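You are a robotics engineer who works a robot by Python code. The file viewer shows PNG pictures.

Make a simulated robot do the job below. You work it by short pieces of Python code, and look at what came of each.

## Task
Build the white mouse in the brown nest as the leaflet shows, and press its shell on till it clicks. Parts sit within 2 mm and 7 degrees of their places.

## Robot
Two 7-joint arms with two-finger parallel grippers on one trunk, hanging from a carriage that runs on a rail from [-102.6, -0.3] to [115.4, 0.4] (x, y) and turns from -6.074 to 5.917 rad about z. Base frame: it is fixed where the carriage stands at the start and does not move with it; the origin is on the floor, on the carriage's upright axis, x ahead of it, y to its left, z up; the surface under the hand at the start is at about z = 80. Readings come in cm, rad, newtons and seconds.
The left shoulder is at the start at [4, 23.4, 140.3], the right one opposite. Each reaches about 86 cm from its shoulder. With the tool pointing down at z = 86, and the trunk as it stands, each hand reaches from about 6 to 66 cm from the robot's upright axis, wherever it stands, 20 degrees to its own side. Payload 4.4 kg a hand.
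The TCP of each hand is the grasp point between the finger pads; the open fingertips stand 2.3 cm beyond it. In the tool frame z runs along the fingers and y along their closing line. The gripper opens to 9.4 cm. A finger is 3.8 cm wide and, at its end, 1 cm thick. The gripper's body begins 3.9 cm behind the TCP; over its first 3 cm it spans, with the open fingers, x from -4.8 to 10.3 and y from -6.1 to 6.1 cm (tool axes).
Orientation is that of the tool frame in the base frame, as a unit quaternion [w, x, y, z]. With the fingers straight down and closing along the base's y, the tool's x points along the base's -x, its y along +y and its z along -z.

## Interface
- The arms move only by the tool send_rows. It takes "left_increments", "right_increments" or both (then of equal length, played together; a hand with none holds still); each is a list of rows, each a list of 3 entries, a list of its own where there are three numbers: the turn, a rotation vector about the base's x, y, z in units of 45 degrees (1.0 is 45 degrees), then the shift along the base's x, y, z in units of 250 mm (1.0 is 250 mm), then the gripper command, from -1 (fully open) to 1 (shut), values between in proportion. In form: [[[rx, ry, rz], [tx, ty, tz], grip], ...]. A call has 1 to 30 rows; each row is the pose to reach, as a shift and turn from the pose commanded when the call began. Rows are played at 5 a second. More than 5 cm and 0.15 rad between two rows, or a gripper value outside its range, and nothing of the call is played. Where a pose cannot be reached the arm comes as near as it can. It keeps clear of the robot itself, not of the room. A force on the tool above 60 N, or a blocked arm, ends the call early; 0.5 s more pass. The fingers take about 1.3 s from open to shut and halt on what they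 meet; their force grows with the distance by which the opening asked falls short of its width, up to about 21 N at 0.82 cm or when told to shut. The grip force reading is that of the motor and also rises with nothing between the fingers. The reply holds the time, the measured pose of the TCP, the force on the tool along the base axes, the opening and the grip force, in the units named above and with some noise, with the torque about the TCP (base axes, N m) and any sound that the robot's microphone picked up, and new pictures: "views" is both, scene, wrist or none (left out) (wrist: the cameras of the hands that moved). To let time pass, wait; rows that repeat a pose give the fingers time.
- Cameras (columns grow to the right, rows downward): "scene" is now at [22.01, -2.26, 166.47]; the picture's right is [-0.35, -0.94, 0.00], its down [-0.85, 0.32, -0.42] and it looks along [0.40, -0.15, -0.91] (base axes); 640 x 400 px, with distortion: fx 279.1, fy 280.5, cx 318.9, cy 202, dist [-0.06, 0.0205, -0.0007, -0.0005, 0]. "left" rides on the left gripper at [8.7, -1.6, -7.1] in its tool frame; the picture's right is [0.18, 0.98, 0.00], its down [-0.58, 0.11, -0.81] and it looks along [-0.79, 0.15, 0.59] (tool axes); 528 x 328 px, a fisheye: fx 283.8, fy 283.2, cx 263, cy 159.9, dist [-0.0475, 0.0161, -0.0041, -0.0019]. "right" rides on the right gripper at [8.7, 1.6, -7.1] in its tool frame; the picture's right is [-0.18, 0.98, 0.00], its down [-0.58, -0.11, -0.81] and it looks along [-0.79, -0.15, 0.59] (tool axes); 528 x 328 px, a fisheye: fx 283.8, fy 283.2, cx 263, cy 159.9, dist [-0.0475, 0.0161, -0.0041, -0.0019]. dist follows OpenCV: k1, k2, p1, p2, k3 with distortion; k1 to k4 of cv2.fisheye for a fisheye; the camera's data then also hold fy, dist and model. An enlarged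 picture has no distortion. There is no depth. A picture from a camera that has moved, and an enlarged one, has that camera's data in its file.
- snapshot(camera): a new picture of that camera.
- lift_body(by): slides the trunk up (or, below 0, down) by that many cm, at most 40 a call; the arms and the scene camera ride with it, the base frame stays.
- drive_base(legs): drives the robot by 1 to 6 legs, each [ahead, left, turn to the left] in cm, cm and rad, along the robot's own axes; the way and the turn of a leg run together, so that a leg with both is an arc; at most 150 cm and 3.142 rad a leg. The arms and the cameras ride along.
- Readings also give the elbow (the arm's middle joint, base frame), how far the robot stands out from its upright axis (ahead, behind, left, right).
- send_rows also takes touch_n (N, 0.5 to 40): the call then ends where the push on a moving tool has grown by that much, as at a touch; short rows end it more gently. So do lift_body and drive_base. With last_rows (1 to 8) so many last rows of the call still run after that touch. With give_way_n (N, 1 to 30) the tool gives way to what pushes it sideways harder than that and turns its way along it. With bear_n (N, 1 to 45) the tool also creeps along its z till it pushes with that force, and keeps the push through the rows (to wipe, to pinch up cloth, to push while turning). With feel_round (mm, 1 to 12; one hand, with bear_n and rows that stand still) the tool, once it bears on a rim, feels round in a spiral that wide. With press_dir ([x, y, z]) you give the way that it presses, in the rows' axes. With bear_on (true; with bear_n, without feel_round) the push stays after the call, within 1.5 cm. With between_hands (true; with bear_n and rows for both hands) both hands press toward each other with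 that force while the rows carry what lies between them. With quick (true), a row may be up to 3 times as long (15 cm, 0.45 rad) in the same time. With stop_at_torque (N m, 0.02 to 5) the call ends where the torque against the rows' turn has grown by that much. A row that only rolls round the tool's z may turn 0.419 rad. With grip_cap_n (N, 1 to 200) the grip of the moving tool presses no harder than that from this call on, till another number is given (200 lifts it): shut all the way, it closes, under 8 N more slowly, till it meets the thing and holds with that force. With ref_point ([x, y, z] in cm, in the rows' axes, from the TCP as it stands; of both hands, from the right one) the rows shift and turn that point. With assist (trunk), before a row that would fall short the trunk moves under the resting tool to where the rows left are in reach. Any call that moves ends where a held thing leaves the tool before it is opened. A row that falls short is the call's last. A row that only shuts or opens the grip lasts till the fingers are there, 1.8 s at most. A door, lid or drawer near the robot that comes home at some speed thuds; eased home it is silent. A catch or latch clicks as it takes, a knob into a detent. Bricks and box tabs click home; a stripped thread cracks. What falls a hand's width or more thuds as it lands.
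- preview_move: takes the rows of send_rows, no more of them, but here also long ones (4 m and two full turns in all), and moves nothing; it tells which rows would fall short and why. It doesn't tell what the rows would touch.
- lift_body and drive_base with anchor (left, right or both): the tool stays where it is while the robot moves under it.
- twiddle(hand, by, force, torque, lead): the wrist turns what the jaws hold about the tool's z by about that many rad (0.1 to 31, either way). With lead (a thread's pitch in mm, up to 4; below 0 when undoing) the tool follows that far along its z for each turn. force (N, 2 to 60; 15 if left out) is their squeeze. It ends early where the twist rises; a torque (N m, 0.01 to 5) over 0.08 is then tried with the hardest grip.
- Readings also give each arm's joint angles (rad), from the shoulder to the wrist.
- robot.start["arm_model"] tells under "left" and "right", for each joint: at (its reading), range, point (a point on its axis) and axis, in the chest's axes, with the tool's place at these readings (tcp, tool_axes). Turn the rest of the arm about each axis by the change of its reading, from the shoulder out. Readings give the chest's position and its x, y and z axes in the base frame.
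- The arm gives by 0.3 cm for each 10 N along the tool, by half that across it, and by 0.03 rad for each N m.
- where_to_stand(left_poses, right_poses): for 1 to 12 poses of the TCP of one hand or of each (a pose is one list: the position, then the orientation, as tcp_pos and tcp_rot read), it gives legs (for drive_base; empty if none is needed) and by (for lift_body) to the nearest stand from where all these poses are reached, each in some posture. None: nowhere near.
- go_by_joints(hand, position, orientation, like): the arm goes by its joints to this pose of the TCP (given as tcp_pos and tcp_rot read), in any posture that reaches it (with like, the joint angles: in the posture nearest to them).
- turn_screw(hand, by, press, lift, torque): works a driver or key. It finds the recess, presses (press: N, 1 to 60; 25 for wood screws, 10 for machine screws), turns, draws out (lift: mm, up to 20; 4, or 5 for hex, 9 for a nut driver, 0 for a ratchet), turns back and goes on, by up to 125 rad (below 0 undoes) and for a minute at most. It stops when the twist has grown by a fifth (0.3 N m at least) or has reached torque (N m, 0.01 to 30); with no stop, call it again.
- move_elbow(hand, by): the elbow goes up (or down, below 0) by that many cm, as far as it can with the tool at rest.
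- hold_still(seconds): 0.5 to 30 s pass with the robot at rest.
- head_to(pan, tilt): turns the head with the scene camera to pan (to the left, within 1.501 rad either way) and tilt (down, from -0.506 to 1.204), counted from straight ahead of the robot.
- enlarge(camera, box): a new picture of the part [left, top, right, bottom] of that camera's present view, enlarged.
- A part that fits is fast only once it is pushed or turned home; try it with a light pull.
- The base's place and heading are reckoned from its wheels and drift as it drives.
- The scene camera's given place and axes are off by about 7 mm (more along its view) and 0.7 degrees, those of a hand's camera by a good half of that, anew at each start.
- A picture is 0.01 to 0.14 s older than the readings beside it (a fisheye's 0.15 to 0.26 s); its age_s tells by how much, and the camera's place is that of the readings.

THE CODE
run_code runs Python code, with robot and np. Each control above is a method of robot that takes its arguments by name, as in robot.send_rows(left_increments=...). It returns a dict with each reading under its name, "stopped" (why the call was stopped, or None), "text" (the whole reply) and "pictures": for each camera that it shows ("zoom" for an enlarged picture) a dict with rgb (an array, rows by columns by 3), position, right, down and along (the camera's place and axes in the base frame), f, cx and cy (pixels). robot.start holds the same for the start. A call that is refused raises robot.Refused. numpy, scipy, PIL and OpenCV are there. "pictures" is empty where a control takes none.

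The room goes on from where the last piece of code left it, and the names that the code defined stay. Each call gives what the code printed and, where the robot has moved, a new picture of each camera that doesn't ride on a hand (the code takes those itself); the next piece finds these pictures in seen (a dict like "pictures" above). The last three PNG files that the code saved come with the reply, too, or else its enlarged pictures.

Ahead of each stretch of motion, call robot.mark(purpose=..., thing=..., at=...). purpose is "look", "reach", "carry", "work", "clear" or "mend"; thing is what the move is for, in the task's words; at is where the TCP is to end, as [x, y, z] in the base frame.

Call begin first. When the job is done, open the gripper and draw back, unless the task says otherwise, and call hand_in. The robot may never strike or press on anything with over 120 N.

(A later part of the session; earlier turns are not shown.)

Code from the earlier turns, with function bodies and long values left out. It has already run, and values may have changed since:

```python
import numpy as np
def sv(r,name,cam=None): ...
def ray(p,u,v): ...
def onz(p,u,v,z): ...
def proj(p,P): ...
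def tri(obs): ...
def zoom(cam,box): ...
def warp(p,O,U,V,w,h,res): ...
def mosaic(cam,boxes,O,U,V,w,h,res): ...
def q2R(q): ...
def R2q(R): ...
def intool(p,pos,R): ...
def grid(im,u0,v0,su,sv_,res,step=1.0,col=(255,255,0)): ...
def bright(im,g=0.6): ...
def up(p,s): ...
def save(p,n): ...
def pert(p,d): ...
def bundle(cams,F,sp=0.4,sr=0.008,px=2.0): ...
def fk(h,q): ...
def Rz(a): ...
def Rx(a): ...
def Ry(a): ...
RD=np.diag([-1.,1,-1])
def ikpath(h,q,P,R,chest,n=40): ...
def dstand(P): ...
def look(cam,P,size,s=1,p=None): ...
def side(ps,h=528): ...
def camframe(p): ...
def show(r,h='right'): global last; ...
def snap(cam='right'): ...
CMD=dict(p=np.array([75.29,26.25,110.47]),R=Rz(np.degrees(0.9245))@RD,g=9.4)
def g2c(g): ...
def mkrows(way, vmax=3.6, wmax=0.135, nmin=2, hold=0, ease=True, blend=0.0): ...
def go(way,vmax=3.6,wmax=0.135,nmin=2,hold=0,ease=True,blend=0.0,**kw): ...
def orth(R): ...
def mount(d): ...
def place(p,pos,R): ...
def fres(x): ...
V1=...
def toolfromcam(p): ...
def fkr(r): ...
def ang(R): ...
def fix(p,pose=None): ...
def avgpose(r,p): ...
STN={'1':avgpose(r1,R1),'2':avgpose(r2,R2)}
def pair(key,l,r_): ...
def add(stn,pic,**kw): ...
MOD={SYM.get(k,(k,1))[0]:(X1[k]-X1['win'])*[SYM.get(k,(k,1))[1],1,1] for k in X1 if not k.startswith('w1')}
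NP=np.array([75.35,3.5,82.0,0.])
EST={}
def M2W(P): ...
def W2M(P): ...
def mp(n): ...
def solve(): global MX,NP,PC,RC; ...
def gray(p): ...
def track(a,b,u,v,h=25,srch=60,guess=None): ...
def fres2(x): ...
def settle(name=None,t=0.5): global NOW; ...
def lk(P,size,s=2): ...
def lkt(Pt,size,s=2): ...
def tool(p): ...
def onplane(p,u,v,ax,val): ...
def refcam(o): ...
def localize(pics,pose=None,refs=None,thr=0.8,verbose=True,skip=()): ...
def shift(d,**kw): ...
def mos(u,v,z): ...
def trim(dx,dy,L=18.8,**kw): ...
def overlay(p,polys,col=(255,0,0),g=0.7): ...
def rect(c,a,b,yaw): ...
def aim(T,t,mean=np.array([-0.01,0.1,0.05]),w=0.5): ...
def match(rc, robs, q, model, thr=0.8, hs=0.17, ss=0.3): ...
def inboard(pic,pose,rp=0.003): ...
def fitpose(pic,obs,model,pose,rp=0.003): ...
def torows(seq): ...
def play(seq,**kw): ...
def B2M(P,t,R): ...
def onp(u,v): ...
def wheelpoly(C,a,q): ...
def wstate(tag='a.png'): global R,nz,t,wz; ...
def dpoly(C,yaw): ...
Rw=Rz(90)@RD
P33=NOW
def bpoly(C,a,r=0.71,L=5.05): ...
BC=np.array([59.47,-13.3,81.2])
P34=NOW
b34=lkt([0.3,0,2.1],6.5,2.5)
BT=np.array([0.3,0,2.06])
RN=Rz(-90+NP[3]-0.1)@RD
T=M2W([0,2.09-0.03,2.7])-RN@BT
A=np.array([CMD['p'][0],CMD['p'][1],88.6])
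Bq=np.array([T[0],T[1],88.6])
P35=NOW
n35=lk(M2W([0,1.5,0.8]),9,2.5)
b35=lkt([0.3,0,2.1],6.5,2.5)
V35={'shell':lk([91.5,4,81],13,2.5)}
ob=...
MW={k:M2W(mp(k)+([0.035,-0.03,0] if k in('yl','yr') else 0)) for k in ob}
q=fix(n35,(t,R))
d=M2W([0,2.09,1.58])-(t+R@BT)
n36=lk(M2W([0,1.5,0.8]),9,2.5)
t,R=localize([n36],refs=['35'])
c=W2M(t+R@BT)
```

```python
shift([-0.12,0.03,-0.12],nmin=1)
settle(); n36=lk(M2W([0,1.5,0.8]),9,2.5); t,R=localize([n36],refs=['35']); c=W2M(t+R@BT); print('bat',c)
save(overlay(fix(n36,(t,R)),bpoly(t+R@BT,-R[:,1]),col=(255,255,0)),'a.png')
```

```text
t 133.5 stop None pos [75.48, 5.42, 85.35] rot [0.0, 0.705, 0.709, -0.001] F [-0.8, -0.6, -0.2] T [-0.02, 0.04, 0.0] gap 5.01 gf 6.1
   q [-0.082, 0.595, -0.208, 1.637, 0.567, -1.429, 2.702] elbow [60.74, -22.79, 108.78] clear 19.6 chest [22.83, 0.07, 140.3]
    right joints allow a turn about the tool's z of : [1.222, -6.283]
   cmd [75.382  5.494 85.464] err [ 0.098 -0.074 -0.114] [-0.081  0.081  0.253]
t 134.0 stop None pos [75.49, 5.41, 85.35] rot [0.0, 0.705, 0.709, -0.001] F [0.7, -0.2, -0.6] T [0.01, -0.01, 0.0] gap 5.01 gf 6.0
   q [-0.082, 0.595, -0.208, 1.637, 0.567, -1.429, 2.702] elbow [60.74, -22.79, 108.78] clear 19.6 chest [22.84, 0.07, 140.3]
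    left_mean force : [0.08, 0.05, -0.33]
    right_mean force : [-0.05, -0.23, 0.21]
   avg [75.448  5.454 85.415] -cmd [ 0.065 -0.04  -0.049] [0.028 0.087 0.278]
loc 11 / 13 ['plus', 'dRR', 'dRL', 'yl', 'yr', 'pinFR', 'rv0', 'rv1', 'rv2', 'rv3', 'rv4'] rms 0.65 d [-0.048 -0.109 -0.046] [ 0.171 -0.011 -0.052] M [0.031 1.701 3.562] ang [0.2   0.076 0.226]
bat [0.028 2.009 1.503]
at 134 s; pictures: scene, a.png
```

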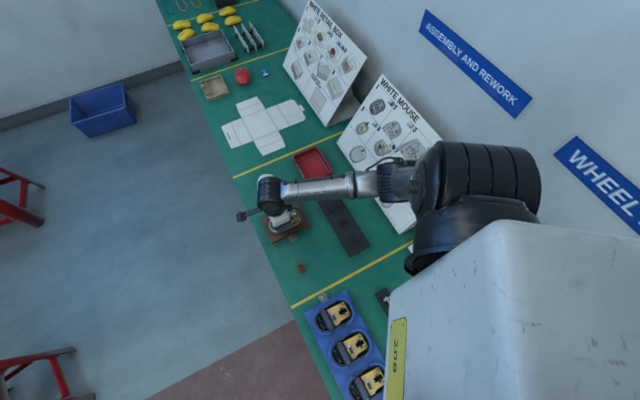

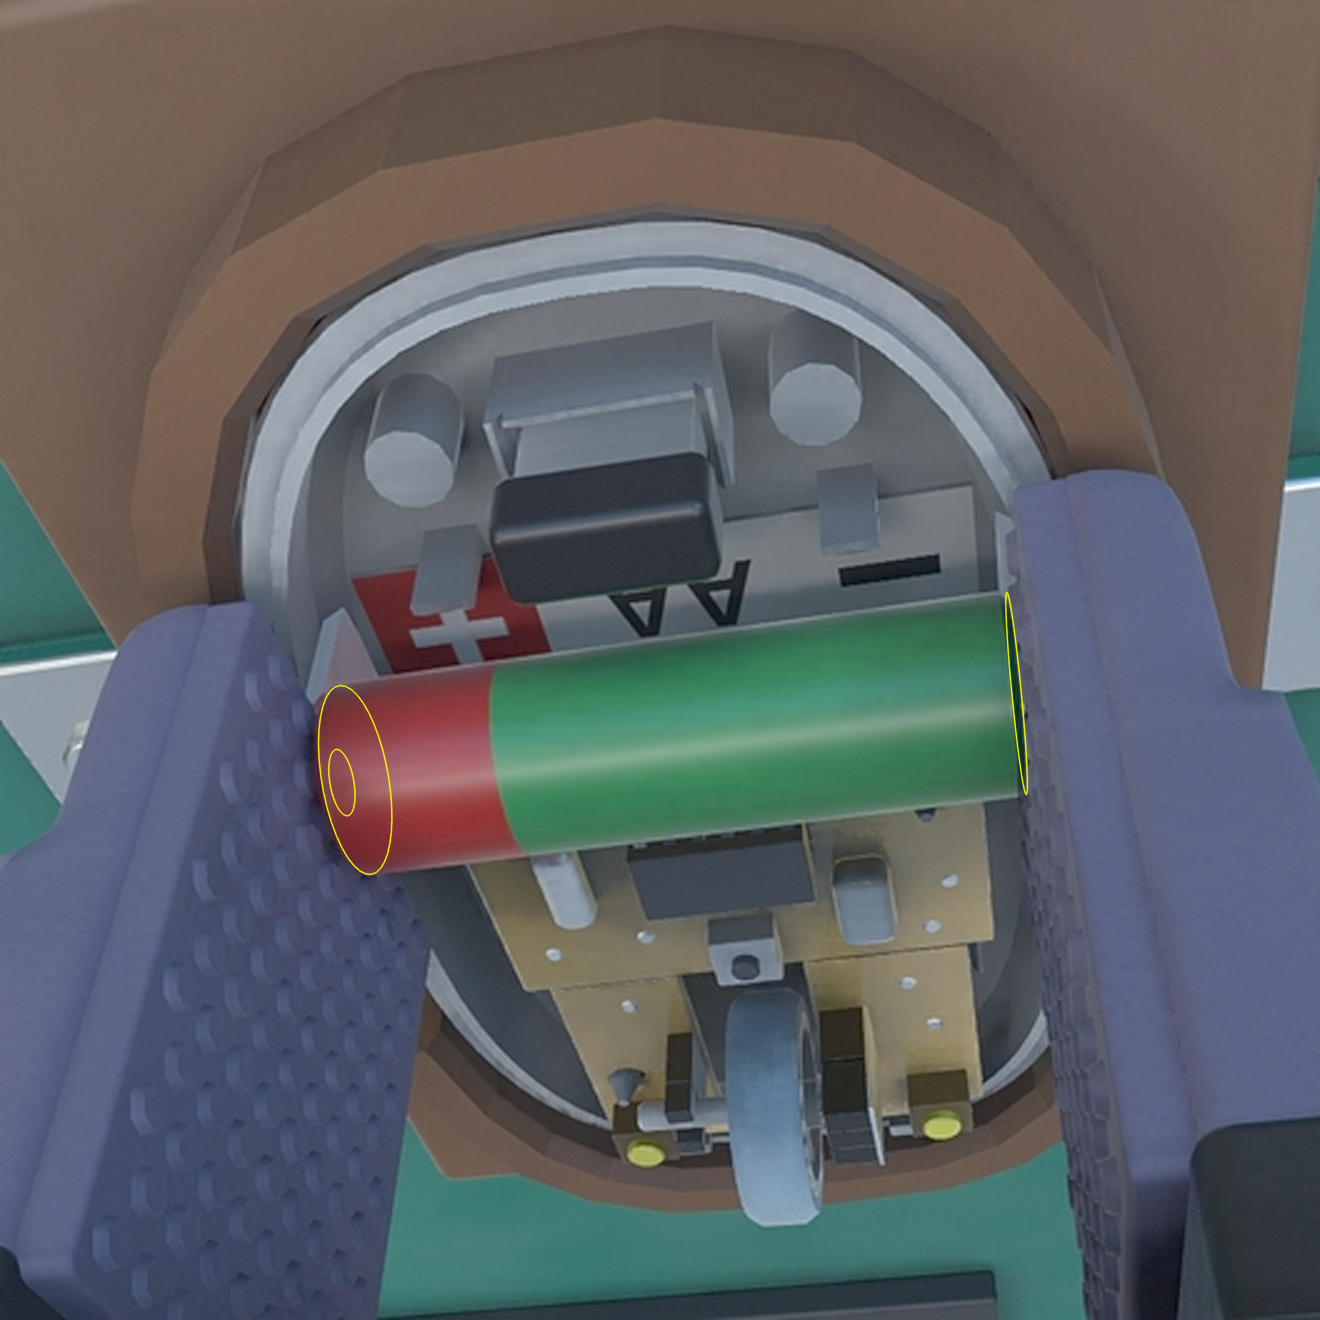

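```python
robot.mark(purpose='clear',thing='battery',at=list(CMD['p']+[0,0,3]))
go([(None,None,5.6)],nmin=1,hold=1)
shift([0,0,3],vmax=1.5)
settle(); n37=lk(M2W([0,1.0,0.8]),9,2.5); P37=localize([n37],refs=['35'],skip=('plus','ctR_r'))
q=fix(n37,P37); save(overlay(q,bpoly(M2W([0,2.09,0.72]),Rz(NP[3])@[-1,0,0])+wheelpoly(M2W([0.03,-2.94,1.52]),Rz(NP[3])@[1,0,0],q),col=(255,255,0)),'a.png')
```

```text
t 135.0 stop None pos [75.49, 5.41, 85.35] rot [0.0, 0.705, 0.709, -0.001] F [-0.3, -0.6, 0.2] T [-0.01, 0.04, 0.03] gap 5.6 gf 0.2
   q [-0.082, 0.595, -0.208, 1.637, 0.567, -1.429, 2.702] elbow [60.74, -22.79, 108.78] clear 19.6 chest [22.84, 0.07, 140.3]
    left_mean force : [0.12, 0.37, 0.08]
    right_mean force : [-0.21, -0.1, -0.11]
    right joints allow a turn about the tool's z of : [1.222, -6.283]
   cmd [75.382  5.494 85.464] err [ 0.108 -0.084 -0.114] [-0.081  0.081  0.253]
t 136.2 stop None pos [75.43, 5.39, 88.39] rot [0.0, 0.705, 0.709, 0.0] F [-0.5, 0.2, -0.4] T [0.02, -0.03, -0.03] gap 5.6 gf 0.0
   q [-0.093, 0.632, -0.19, 1.73, 0.597, -1.499, 2.738] elbow [61.35, -23.76, 109.69] clear 19.2 chest [22.82, 0.1, 140.39]
    right joints allow a turn about the tool's z of : [1.222, -6.283]
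   cmd [75.382  5.494 88.464] err [ 0.048 -0.104 -0.074] [0.    0.    0.253]
t 136.7 stop None pos [75.42, 5.39, 88.38] rot [0.0, 0.705, 0.709, -0.001] F [-0.3, 0.9, 0.0] T [0.01, 0.01, 0.0] gap 5.6 gf 0.1
   q [-0.093, 0.632, -0.192, 1.73, 0.597, -1.499, 2.738] elbow [61.35, -23.76, 109.69] clear 19.2 chest [22.82, 0.1, 140.39]
    left_mean force : [-0.08, -0.14, -0.05]
    right_mean force : [-0.01, 0.3, 0.28]
   avg [75.453  5.378 88.457] -cmd [ 0.07  -0.116 -0.007] [-0.029  0.094  0.265]
loc 9 / 10 ['dRR', 'dRL', 'dFL', 'yl', 'yr', 'pinFR', 'rv2', 'rv4', 'rv5'] rms 0.59 d [-0.069  0.005  0.022] [ 0.086 -0.024 -0.039] M [0.015 1.74  6.672] ang [0.056 0.07  0.227]
at 137 s; pictures: scene, a.png
```

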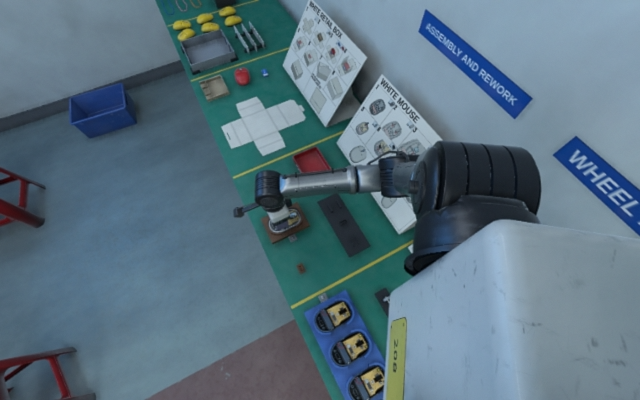

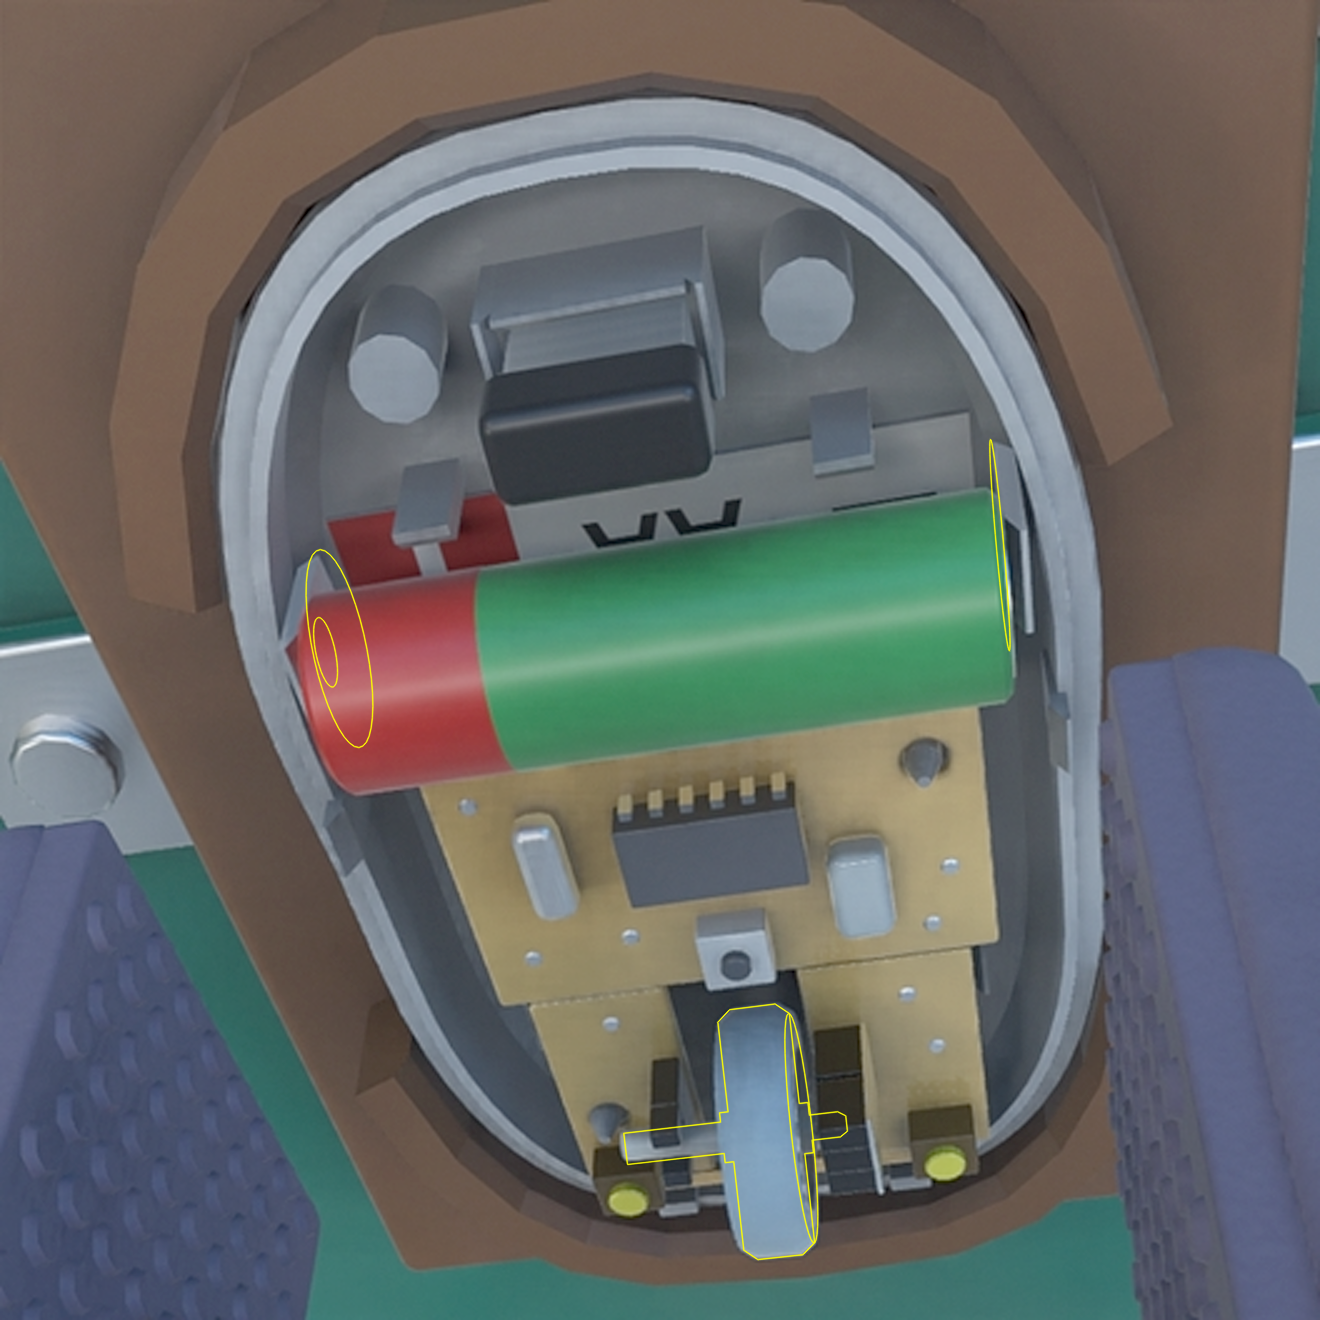

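```python
for uv in ((492,670),(1003,595)): print(W2M(onplane(q,*uv,1,M2W([0,2.09,0])[1])))
T=M2W([0,1.2+0.08,2.1+0.15+2.3])
robot.mark(purpose='work',thing='battery',at=[T[0],T[1],NP[2]+1.43+2.3])
go([(T+[0,0,1.0],None,1.6),(T,None,None)],vmax=0.4,hold=1)
print(last['right_finger_gap'])
r=shift([0,0,-0.9],nmin=6,ease=False,hold=2,touch_n=25)
print(r['text'][:200])
settle(); n38=lk(M2W([0,2.5,0.8]),9,2.5); P38=localize([n38],refs=['35'],skip=('plus','ctR_r','yl','yr','pinFR'))
q=fix(n38,P38); save(overlay(q,bpoly(M2W([0,2.09,0.72]),Rz(NP[3])@[-1,0,0]),col=(255,255,0)),'a.png')
```

```text
[-1.184  2.094  1.276]
[2.502 2.083 1.297]
t 139.0 stop None pos [75.38, 4.74, 86.34] rot [-0.001, 0.707, 0.707, -0.001] F [0.2, 0.0, -1.0] T [0.0, -0.01, 0.0] gap 2.8 gf 0.0
   q [-0.101, 0.614, -0.195, 1.67, 0.583, -1.443, 2.714] elbow [60.35, -23.67, 109.35] clear 19.1 chest [22.82, 0.1, 140.39]
    right joints allow a turn about the tool's z of : [1.222, -6.283]
   cmd [75.37   4.923 86.357] err [ 0.01  -0.183 -0.017] [-0.     0.162 -0.071]
2.8
t 141.0 stop None pos [75.45, 4.95, 85.6] rot [-0.002, 0.707, 0.707, 0.001] F [-0.6, 0.4, 4.7] T [0.03, 0.01, -0.06] gap 1.63 gf 0.2
   q [-0.096, 0.602, -0.201, 1.648, 0.574, -1.426, 2.705] elbow [60.48, -23.17, 108.8] clear 19.3 chest [22.83, 0.11, 140.39]
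    left_mean force : [-0.33, -0.24, -0.25]
    right_mean force : [-0.28, 0.96, 4.58]
    right joints allow a turn about the tool's z of : [1.222, -6.283]
    heard : snap
   cmd [75.37   4.923 85.457] err [0.08  0.027 0.143] [ 0.243  0.081 -0.071]
time: 141.0
left_tcp_pos: [39.04, 58.73, 114.61]
left_tcp_rot: [0.0, -0.447, 0.895, 0.001]
left_ft_force: [0.3, -0.4, 0.0]
left_mean force: [-0.33, -0.24, -0.25]
left_wrist_torque: [0.02, -0.04, -0.01
t 141.5 stop None pos [75.46, 4.95, 85.6] rot [-0.002, 0.707, 0.707, 0.001] F [-0.9, 0.2, 4.6] T [0.05, 0.02, -0.05] gap 1.63 gf 0.1
   q [-0.096, 0.602, -0.201, 1.648, 0.574, -1.426, 2.707] elbow [60.48, -23.17, 108.8] clear 19.3 chest [22.83, 0.11, 140.39]
    left_mean force : [0.19, -0.03, 0.19]
    right_mean force : [-0.62, 0.86, 4.21]
   avg [75.407  4.96  85.619] -cmd [0.037 0.037 0.163] [ 0.223  0.163 -0.073]
loc 8 / 9 ['dRR', 'dRL', 'rv0', 'rv1', 'rv2', 'rv3', 'rv4', 'rv5'] rms 0.41 d [-0.028 -0.018 -0.041] [0.031 0.025 0.003] M [0.009 1.299 3.771] ang [ 0.254  0.188 -0.071]
at 142 s; pictures: scene, a.png
```

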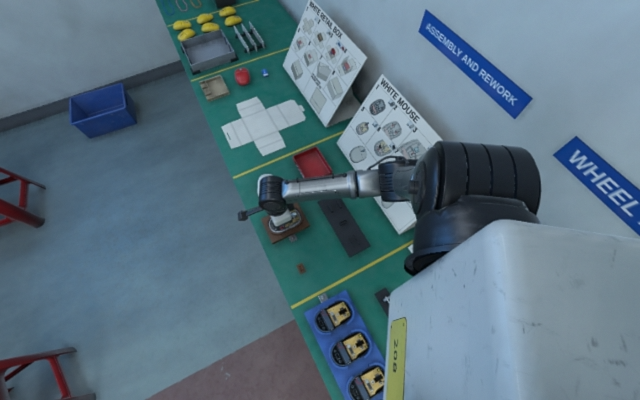

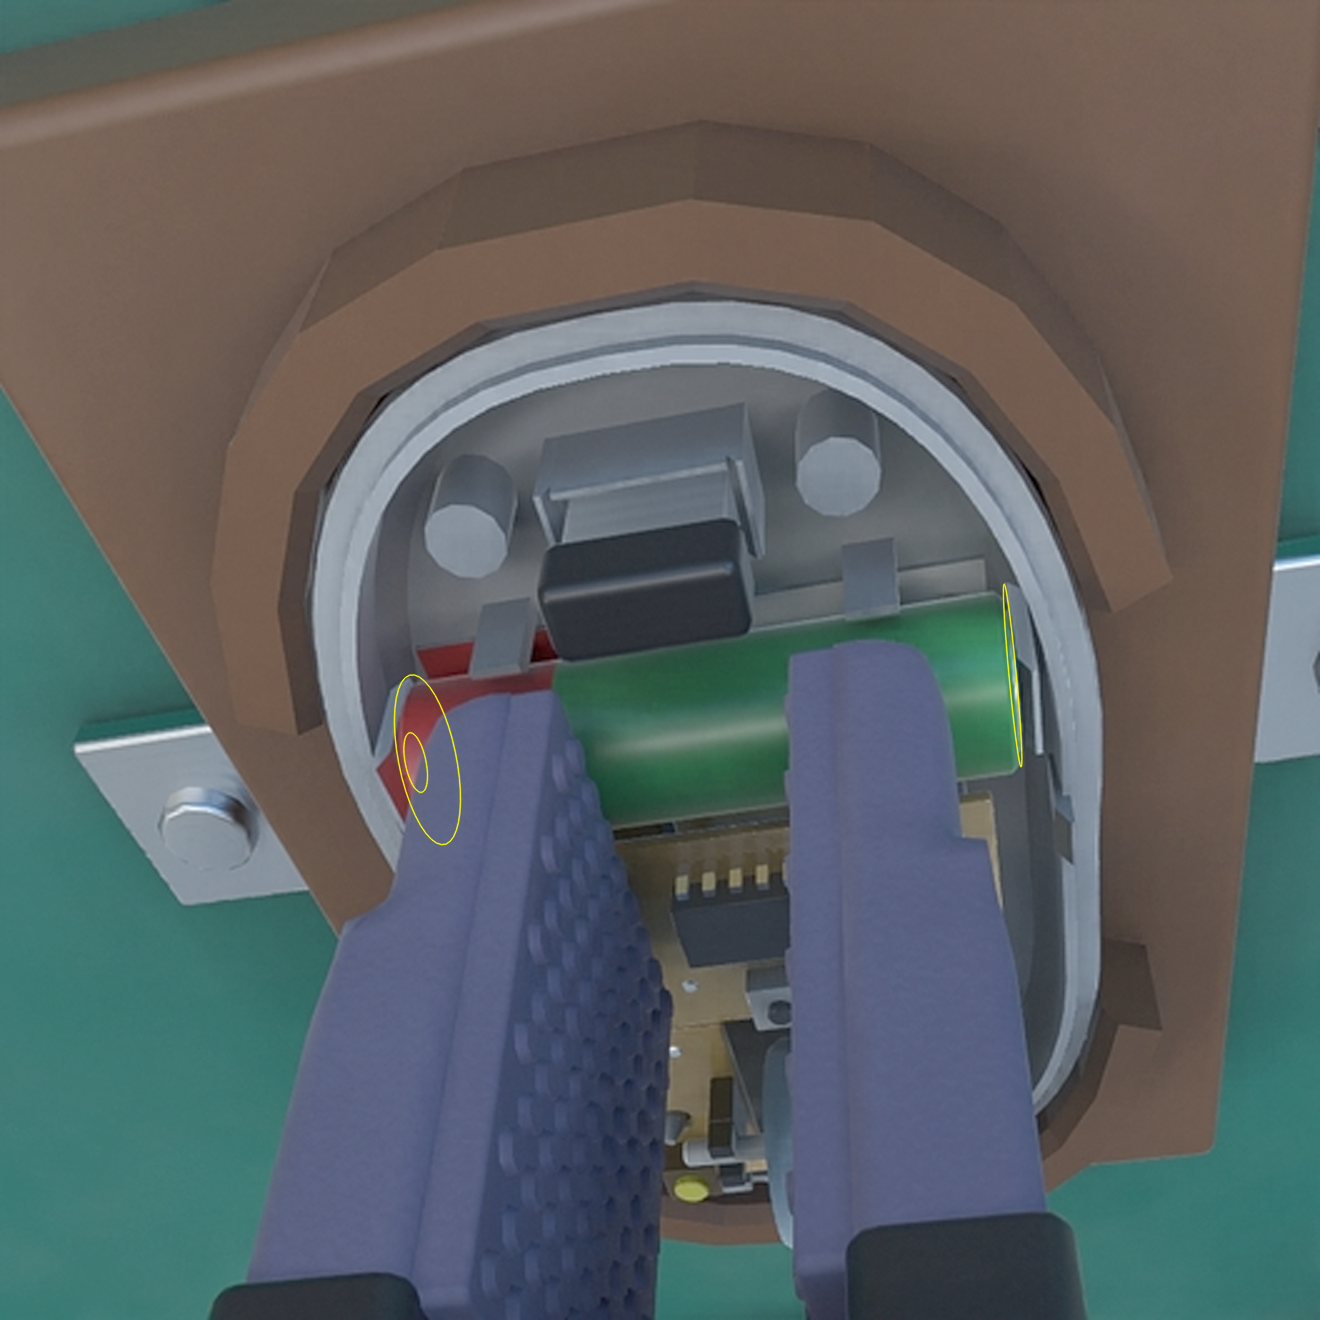

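```python
print(CMD)
print(V1.keys(),V35.keys(),P35)
p=look('scene',[91.3,4.1,82],18,5)
save(p,'a.png'); save(V1['shell'],'b.png'); save(V35['shell'],'c.png')
```

```text
{'p': array([75.37 ,  4.923, 85.457]), 'R': array([[-0.001,  1.   ,  0.   ],
       [ 1.   ,  0.001,  0.   ],
       [ 0.   ,  0.   , -1.   ]]), 'g': np.float64(1.6)}
dict_keys(['w', 'n', 'n2', 'wheel', 'dong', 'shell']) dict_keys(['shell']) (array([75.271,  5.337, 86.468]), array([[-0.007,  1.   , -0.001],
       [ 1.   ,  0.007, -0.001],
       [-0.001, -0.001, -1.   ]]))
at 142 s; pictures: b.png, c.png
```

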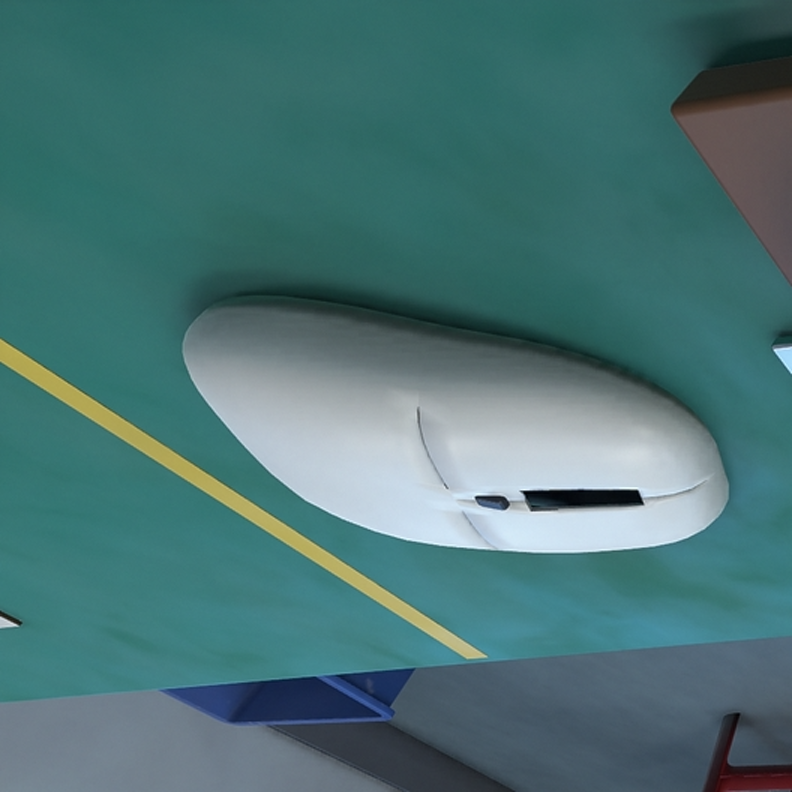

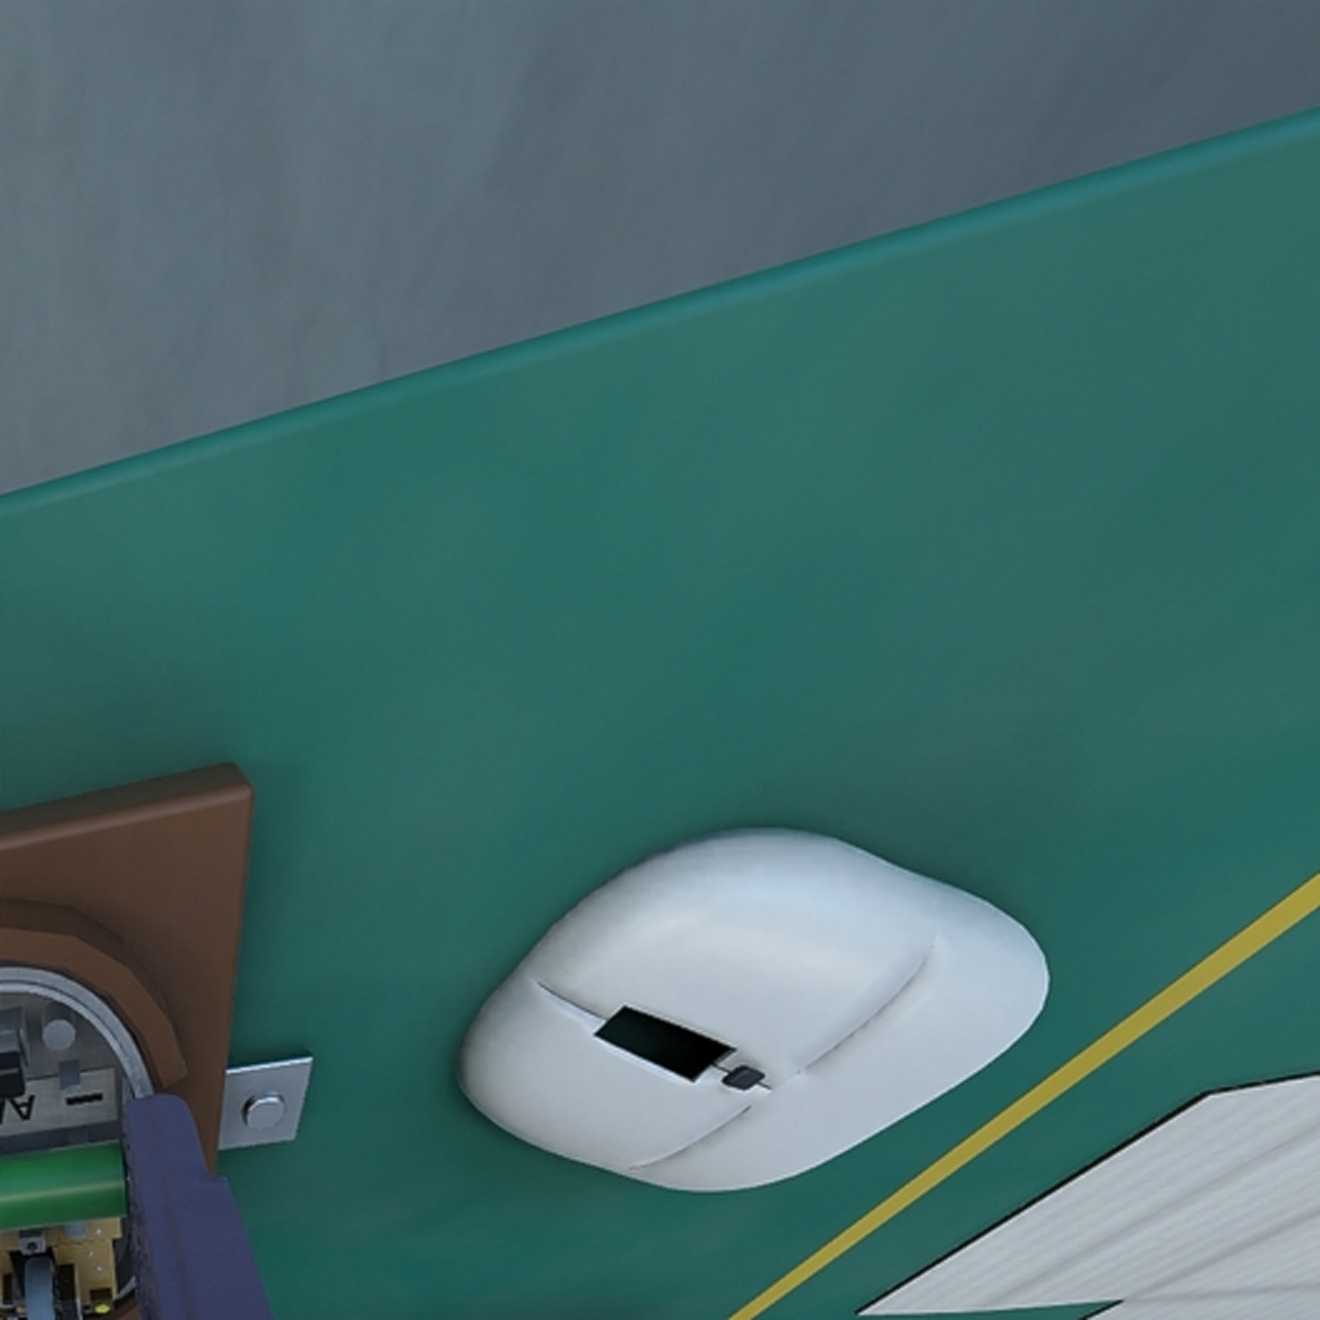

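```python
print([k for k in STN.keys()])
print({k:(v if k!='rgb' else v.shape) for k,v in V1['shell'].items()})
print({k:(v if k!='rgb' else v.shape) for k,v in V35['shell'].items()})
s=snap('scene')
p=look('scene',[91.3,4.1,82],18,1); print(p['rgb'].shape)
SSH=p
save(up(p,2),'a.png'); save(up(s,2),'b.png')
```

```text
['2b', '3', '7', '13', '20', '26', '22', '30', '35']
{'position': array([67.82, -9.67, 98.54]), 'right': array([-0.989,  0.149, -0.003]), 'down': array([0.086, 0.587, 0.805]), 'along': array([ 0.121,  0.796, -0.593]), 'f': 963.75, 'cx': 1349.8000000000002, 'cy': 604.45, 'age_s': 0.232, 'rgb': (792, 792, 3)}
{'position': array([76.8 , 13.98, 93.55]), 'right': array([ 0.984, -0.176, -0.001]), 'down': array([-0.103, -0.582,  0.806]), 'along': array([-0.143, -0.794, -0.591]), 'f': 606.0, 'cx': 20.75, 'cy': 1299.75, 'age_s': 0.215, 'rgb': (1320, 1320, 3)}
(397, 640, 3)
at 142 s; pictures: a.png, b.png
```

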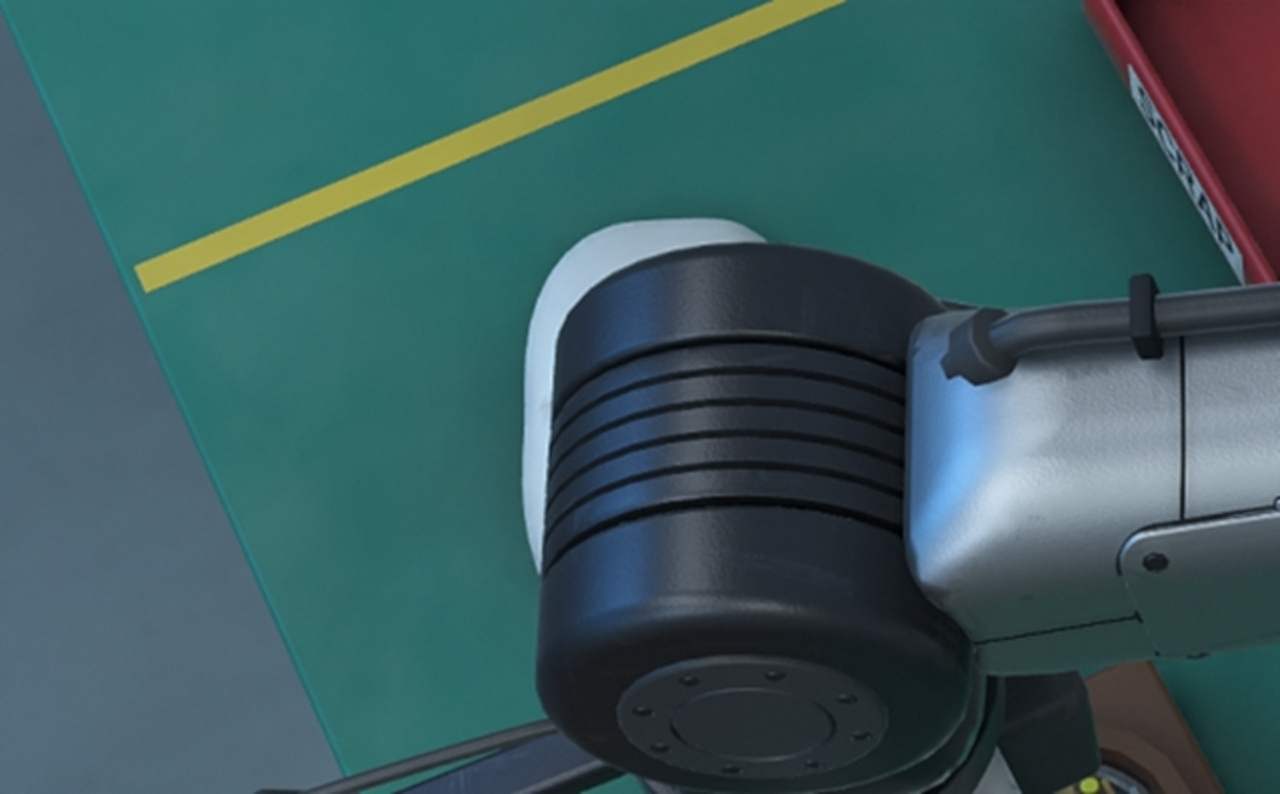

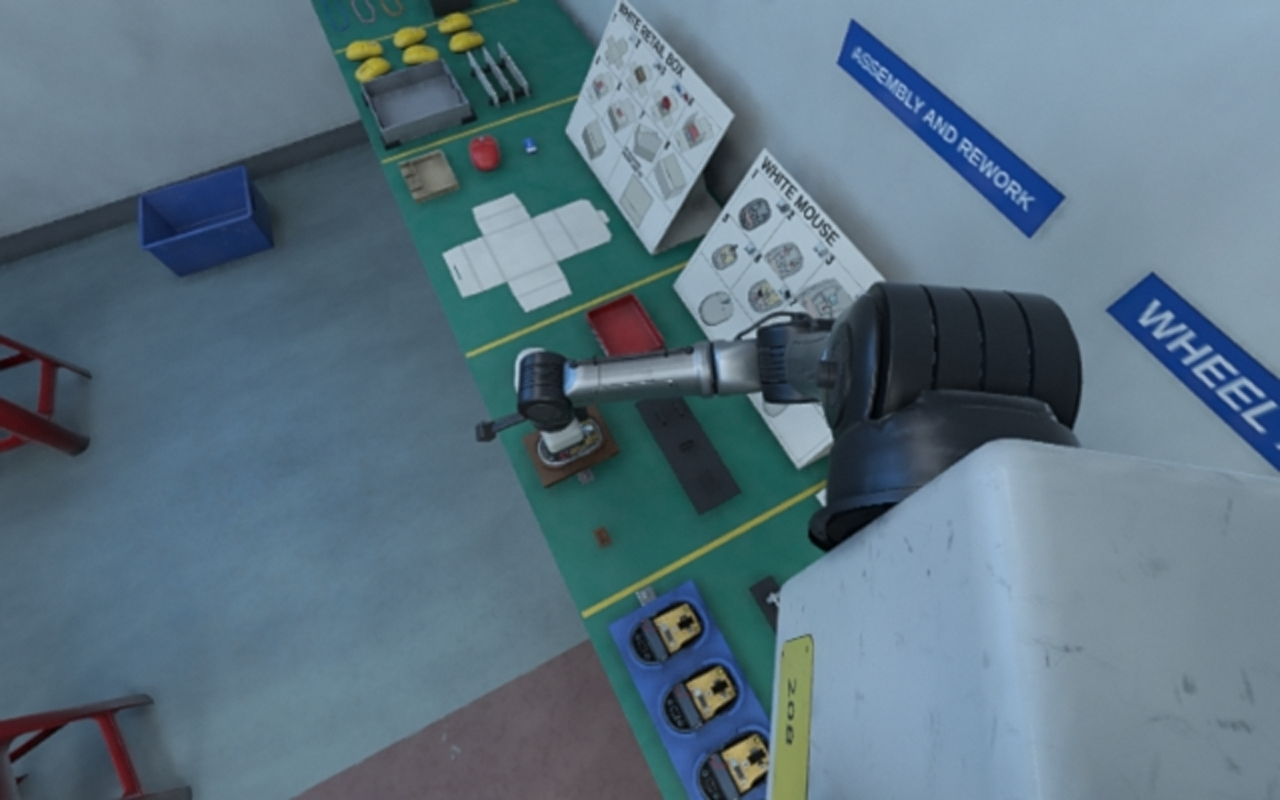

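```python
A=fix(V1['shell']); B=fix(V35['shell'],P35)
SO={'F-':((639,490),(593,1035)),'F+':((645,505),(624,1006)),'R-':((521,491),(696,1082)),'R+':((529,511),(737,1048)),'dpi':((492,502),(743,1077)),'nose':((710,480),(538,984))}
SP={}
for k,(a,b) in SO.items():
    X,e=tri([(A,*a),(B,*b)]); SP[k]=X; print(k,X,e)
f=(SP['F-']+SP['F+'])/2; r=(SP['R-']+SP['R+'])/2
print(f,r,np.degrees(np.arctan2(*(f-r)[[1,0]])),np.degrees(np.arctan2(*(SP['nose']-SP['dpi'])[[1,0]])))
print(MOD)
```

```text
F- [87.26   5.349 81.736] [0.07, 0.07]
F+ [87.529  5.882 81.713] [0.08, 0.08]
R- [89.26   4.393 82.4  ] [0.07, 0.07]
R+ [89.601  5.04  82.377] [0.12, 0.12]
dpi [89.967  4.471 82.559] [0.11, 0.11]
nose [86.313  6.089 80.84 ] [0.04, 0.04]
[87.395  5.616 81.725] [89.431  4.716 82.389] 156.16326596074927 156.10566045294658
{'postF': array([ 1.598, -3.273,  0.588]), 'pinFR': array([-1.606, -3.281,  1.062]), 'postR': array([1.802, 0.389, 0.603]), 'pinRL': array([1.777, 0.34 , 1.097]), 'win': array([-0., -0.,  0.]), 'bpost': array([1.404, 3.993, 0.666]), 'plus': array([-1.712,  2.089,  0.032]), 'lR': array([0.777, 0.991, 0.247]), 'lF': array([ 0.801, -1.014,  0.217]), 'wRo': array([ 2.122, -0.468,  0.245]), 'wFo': array([ 2.165, -2.773,  0.225]), 'wFi': array([ 0.937, -2.768,  0.21 ]), 'wRi': array([ 0.972, -0.453,  0.234]), 'dR': array([0.748, 4.292, 0.784]), 'dF': array([0.749, 3.518, 0.763]), 'nwFRtop': array([-3.798, -2.44 ,  0.902]), 'nwFRbot': array([-3.778, -2.427, -0.282]), 'nwRRtop': array([-3.707,  2.905,  0.921]), 'nwRRbot': array([-3.705,  2.904, -0.255]), 'ctr': array([2.68 , 2.493, 1.205]), 'ctf': array([2.678, 1.688, 1.207]), 'tabf': array([2.917, 0.359, 1.214]), 'tabr': array([2.905, 0.873, 1.234]), 'winF': array([ 0.249, -0.334, -0.018]), 'winR': array([ 0.252,  0.271, -0.006]),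 'nv2R': array([-2.453, -5.396,  0.889]), 'nv3R': array([-3.061, -4.728,  0.874]), 'clo': array([1.685, 1.15 , 0.905]), 'cli': array([1.297, 1.215, 0.857]), 'nv1L': array([ 0.01 , -5.91 ,  0.869]), 'nv1R': array([-1.59 , -5.788,  0.878]), 'nv4R': array([-3.506, -3.743,  0.799]), 'nwFRin': array([-3.354, -2.245,  0.901]), 'nv2L': array([ 1.63 , -5.772,  0.841]), 'nv3L': array([ 2.458, -5.383,  0.857]), 'nwFLtop': array([ 3.364, -2.241,  0.905]), 'd6': array([-1.87 ,  0.581,  0.793]), 'brr': array([-2.203,  0.9  ,  0.713]), 'brl': array([2.265, 0.864, 0.776]), 'yr': array([-1.54 , -3.944,  1.245]), 'yl': array([ 1.572, -3.957,  1.254]), 'eTFi': array([ 0.476, -3.395,  2.024]), 'eTRi': array([ 0.519, -2.449,  1.918]), 'fRo': array([-1.015, -2.534,  1.675]), 'fFo': array([-1.029, -3.291,  1.716]), 'sr': array([-1.783, -4.416,  0.732]), 'sl': array([ 1.804, -4.434,  0.783]), 'fr': array([-1.988, -4.205,  0.774]), 'd5': array([ 1.625, -2.82 ,  0.767]), 'rv0': array([0.818, 6.044, 0.93 ]), 'rv1': array([1.875, 5.716, 0.93 ]), 'rv2': array([2.68 , 5.081, 0.93 ]), 'rv3': array([-0.77 ,  6.043,  0.93 ]), 'rv4': array([-1.838,  5.728,  0.93 ]), 'rv5': array([3.717, 2.931, 0.93 ]), 'rv6': array([3.298, 2.708, 0.93 ])}
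at 142 s; pictures: none, as the robot has not moved
```

```python
p0=CMD['p'].copy()
robot.mark(purpose='clear',thing='battery',at=list(p0+[0,0,4.0]))
go([(p0+[0,0,0.9],None,1.6),(p0+[0,0,4.0],None,8.4)],vmax=1.3)
pic=settle('40')
Z40=lk(M2W([0,0.5,0.8]),13,2); Z40b=lk(M2W([0,2.3,0.8]),8,2); P40=NOW
V40={'shell':lk([90.5,4.3,81.5],11,2)}
save(bright(Z40['rgb'],0.75),'a.png'); save(bright(Z40b['rgb'],0.75),'b.png'); save(V40['shell'],'c.png')
```

```text
t 143.0 stop None pos [75.4, 4.72, 89.46] rot [-0.001, 0.707, 0.707, 0.001] F [0.6, -1.1, 0.2] T [-0.01, -0.03, -0.01] gap 8.39 gf 0.1
   q [-0.112, 0.651, -0.175, 1.768, 0.614, -1.513, 2.752] elbow [61.56, -24.53, 110.26] clear 18.9 chest [22.72, 0.04, 140.22]
    right joints allow a turn about the tool's z of : [1.222, -6.283]
   cmd [75.37   4.923 89.457] err [ 0.03  -0.203  0.003] [ 0.162  0.    -0.071]
t 143.5 stop None pos [75.38, 4.73, 89.43] rot [-0.001, 0.707, 0.707, 0.001] F [-0.1, 1.1, 0.7] T [-0.05, 0.01, 0.0] gap 8.39 gf 0.1
   q [-0.112, 0.651, -0.175, 1.768, 0.614, -1.513, 2.752] elbow [61.56, -24.53, 110.26] clear 18.9 chest [22.71, 0.05, 140.22]
    left_mean force : [-0.15, 0.43, -0.14]
    right_mean force : [0.19, -0.17, -0.39]
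   avg [75.333  4.756 89.429] -cmd [-0.037 -0.167 -0.028] [ 0.141  0.068 -0.056]
at 144 s; pictures: scene, a.png, b.png, c.png
```

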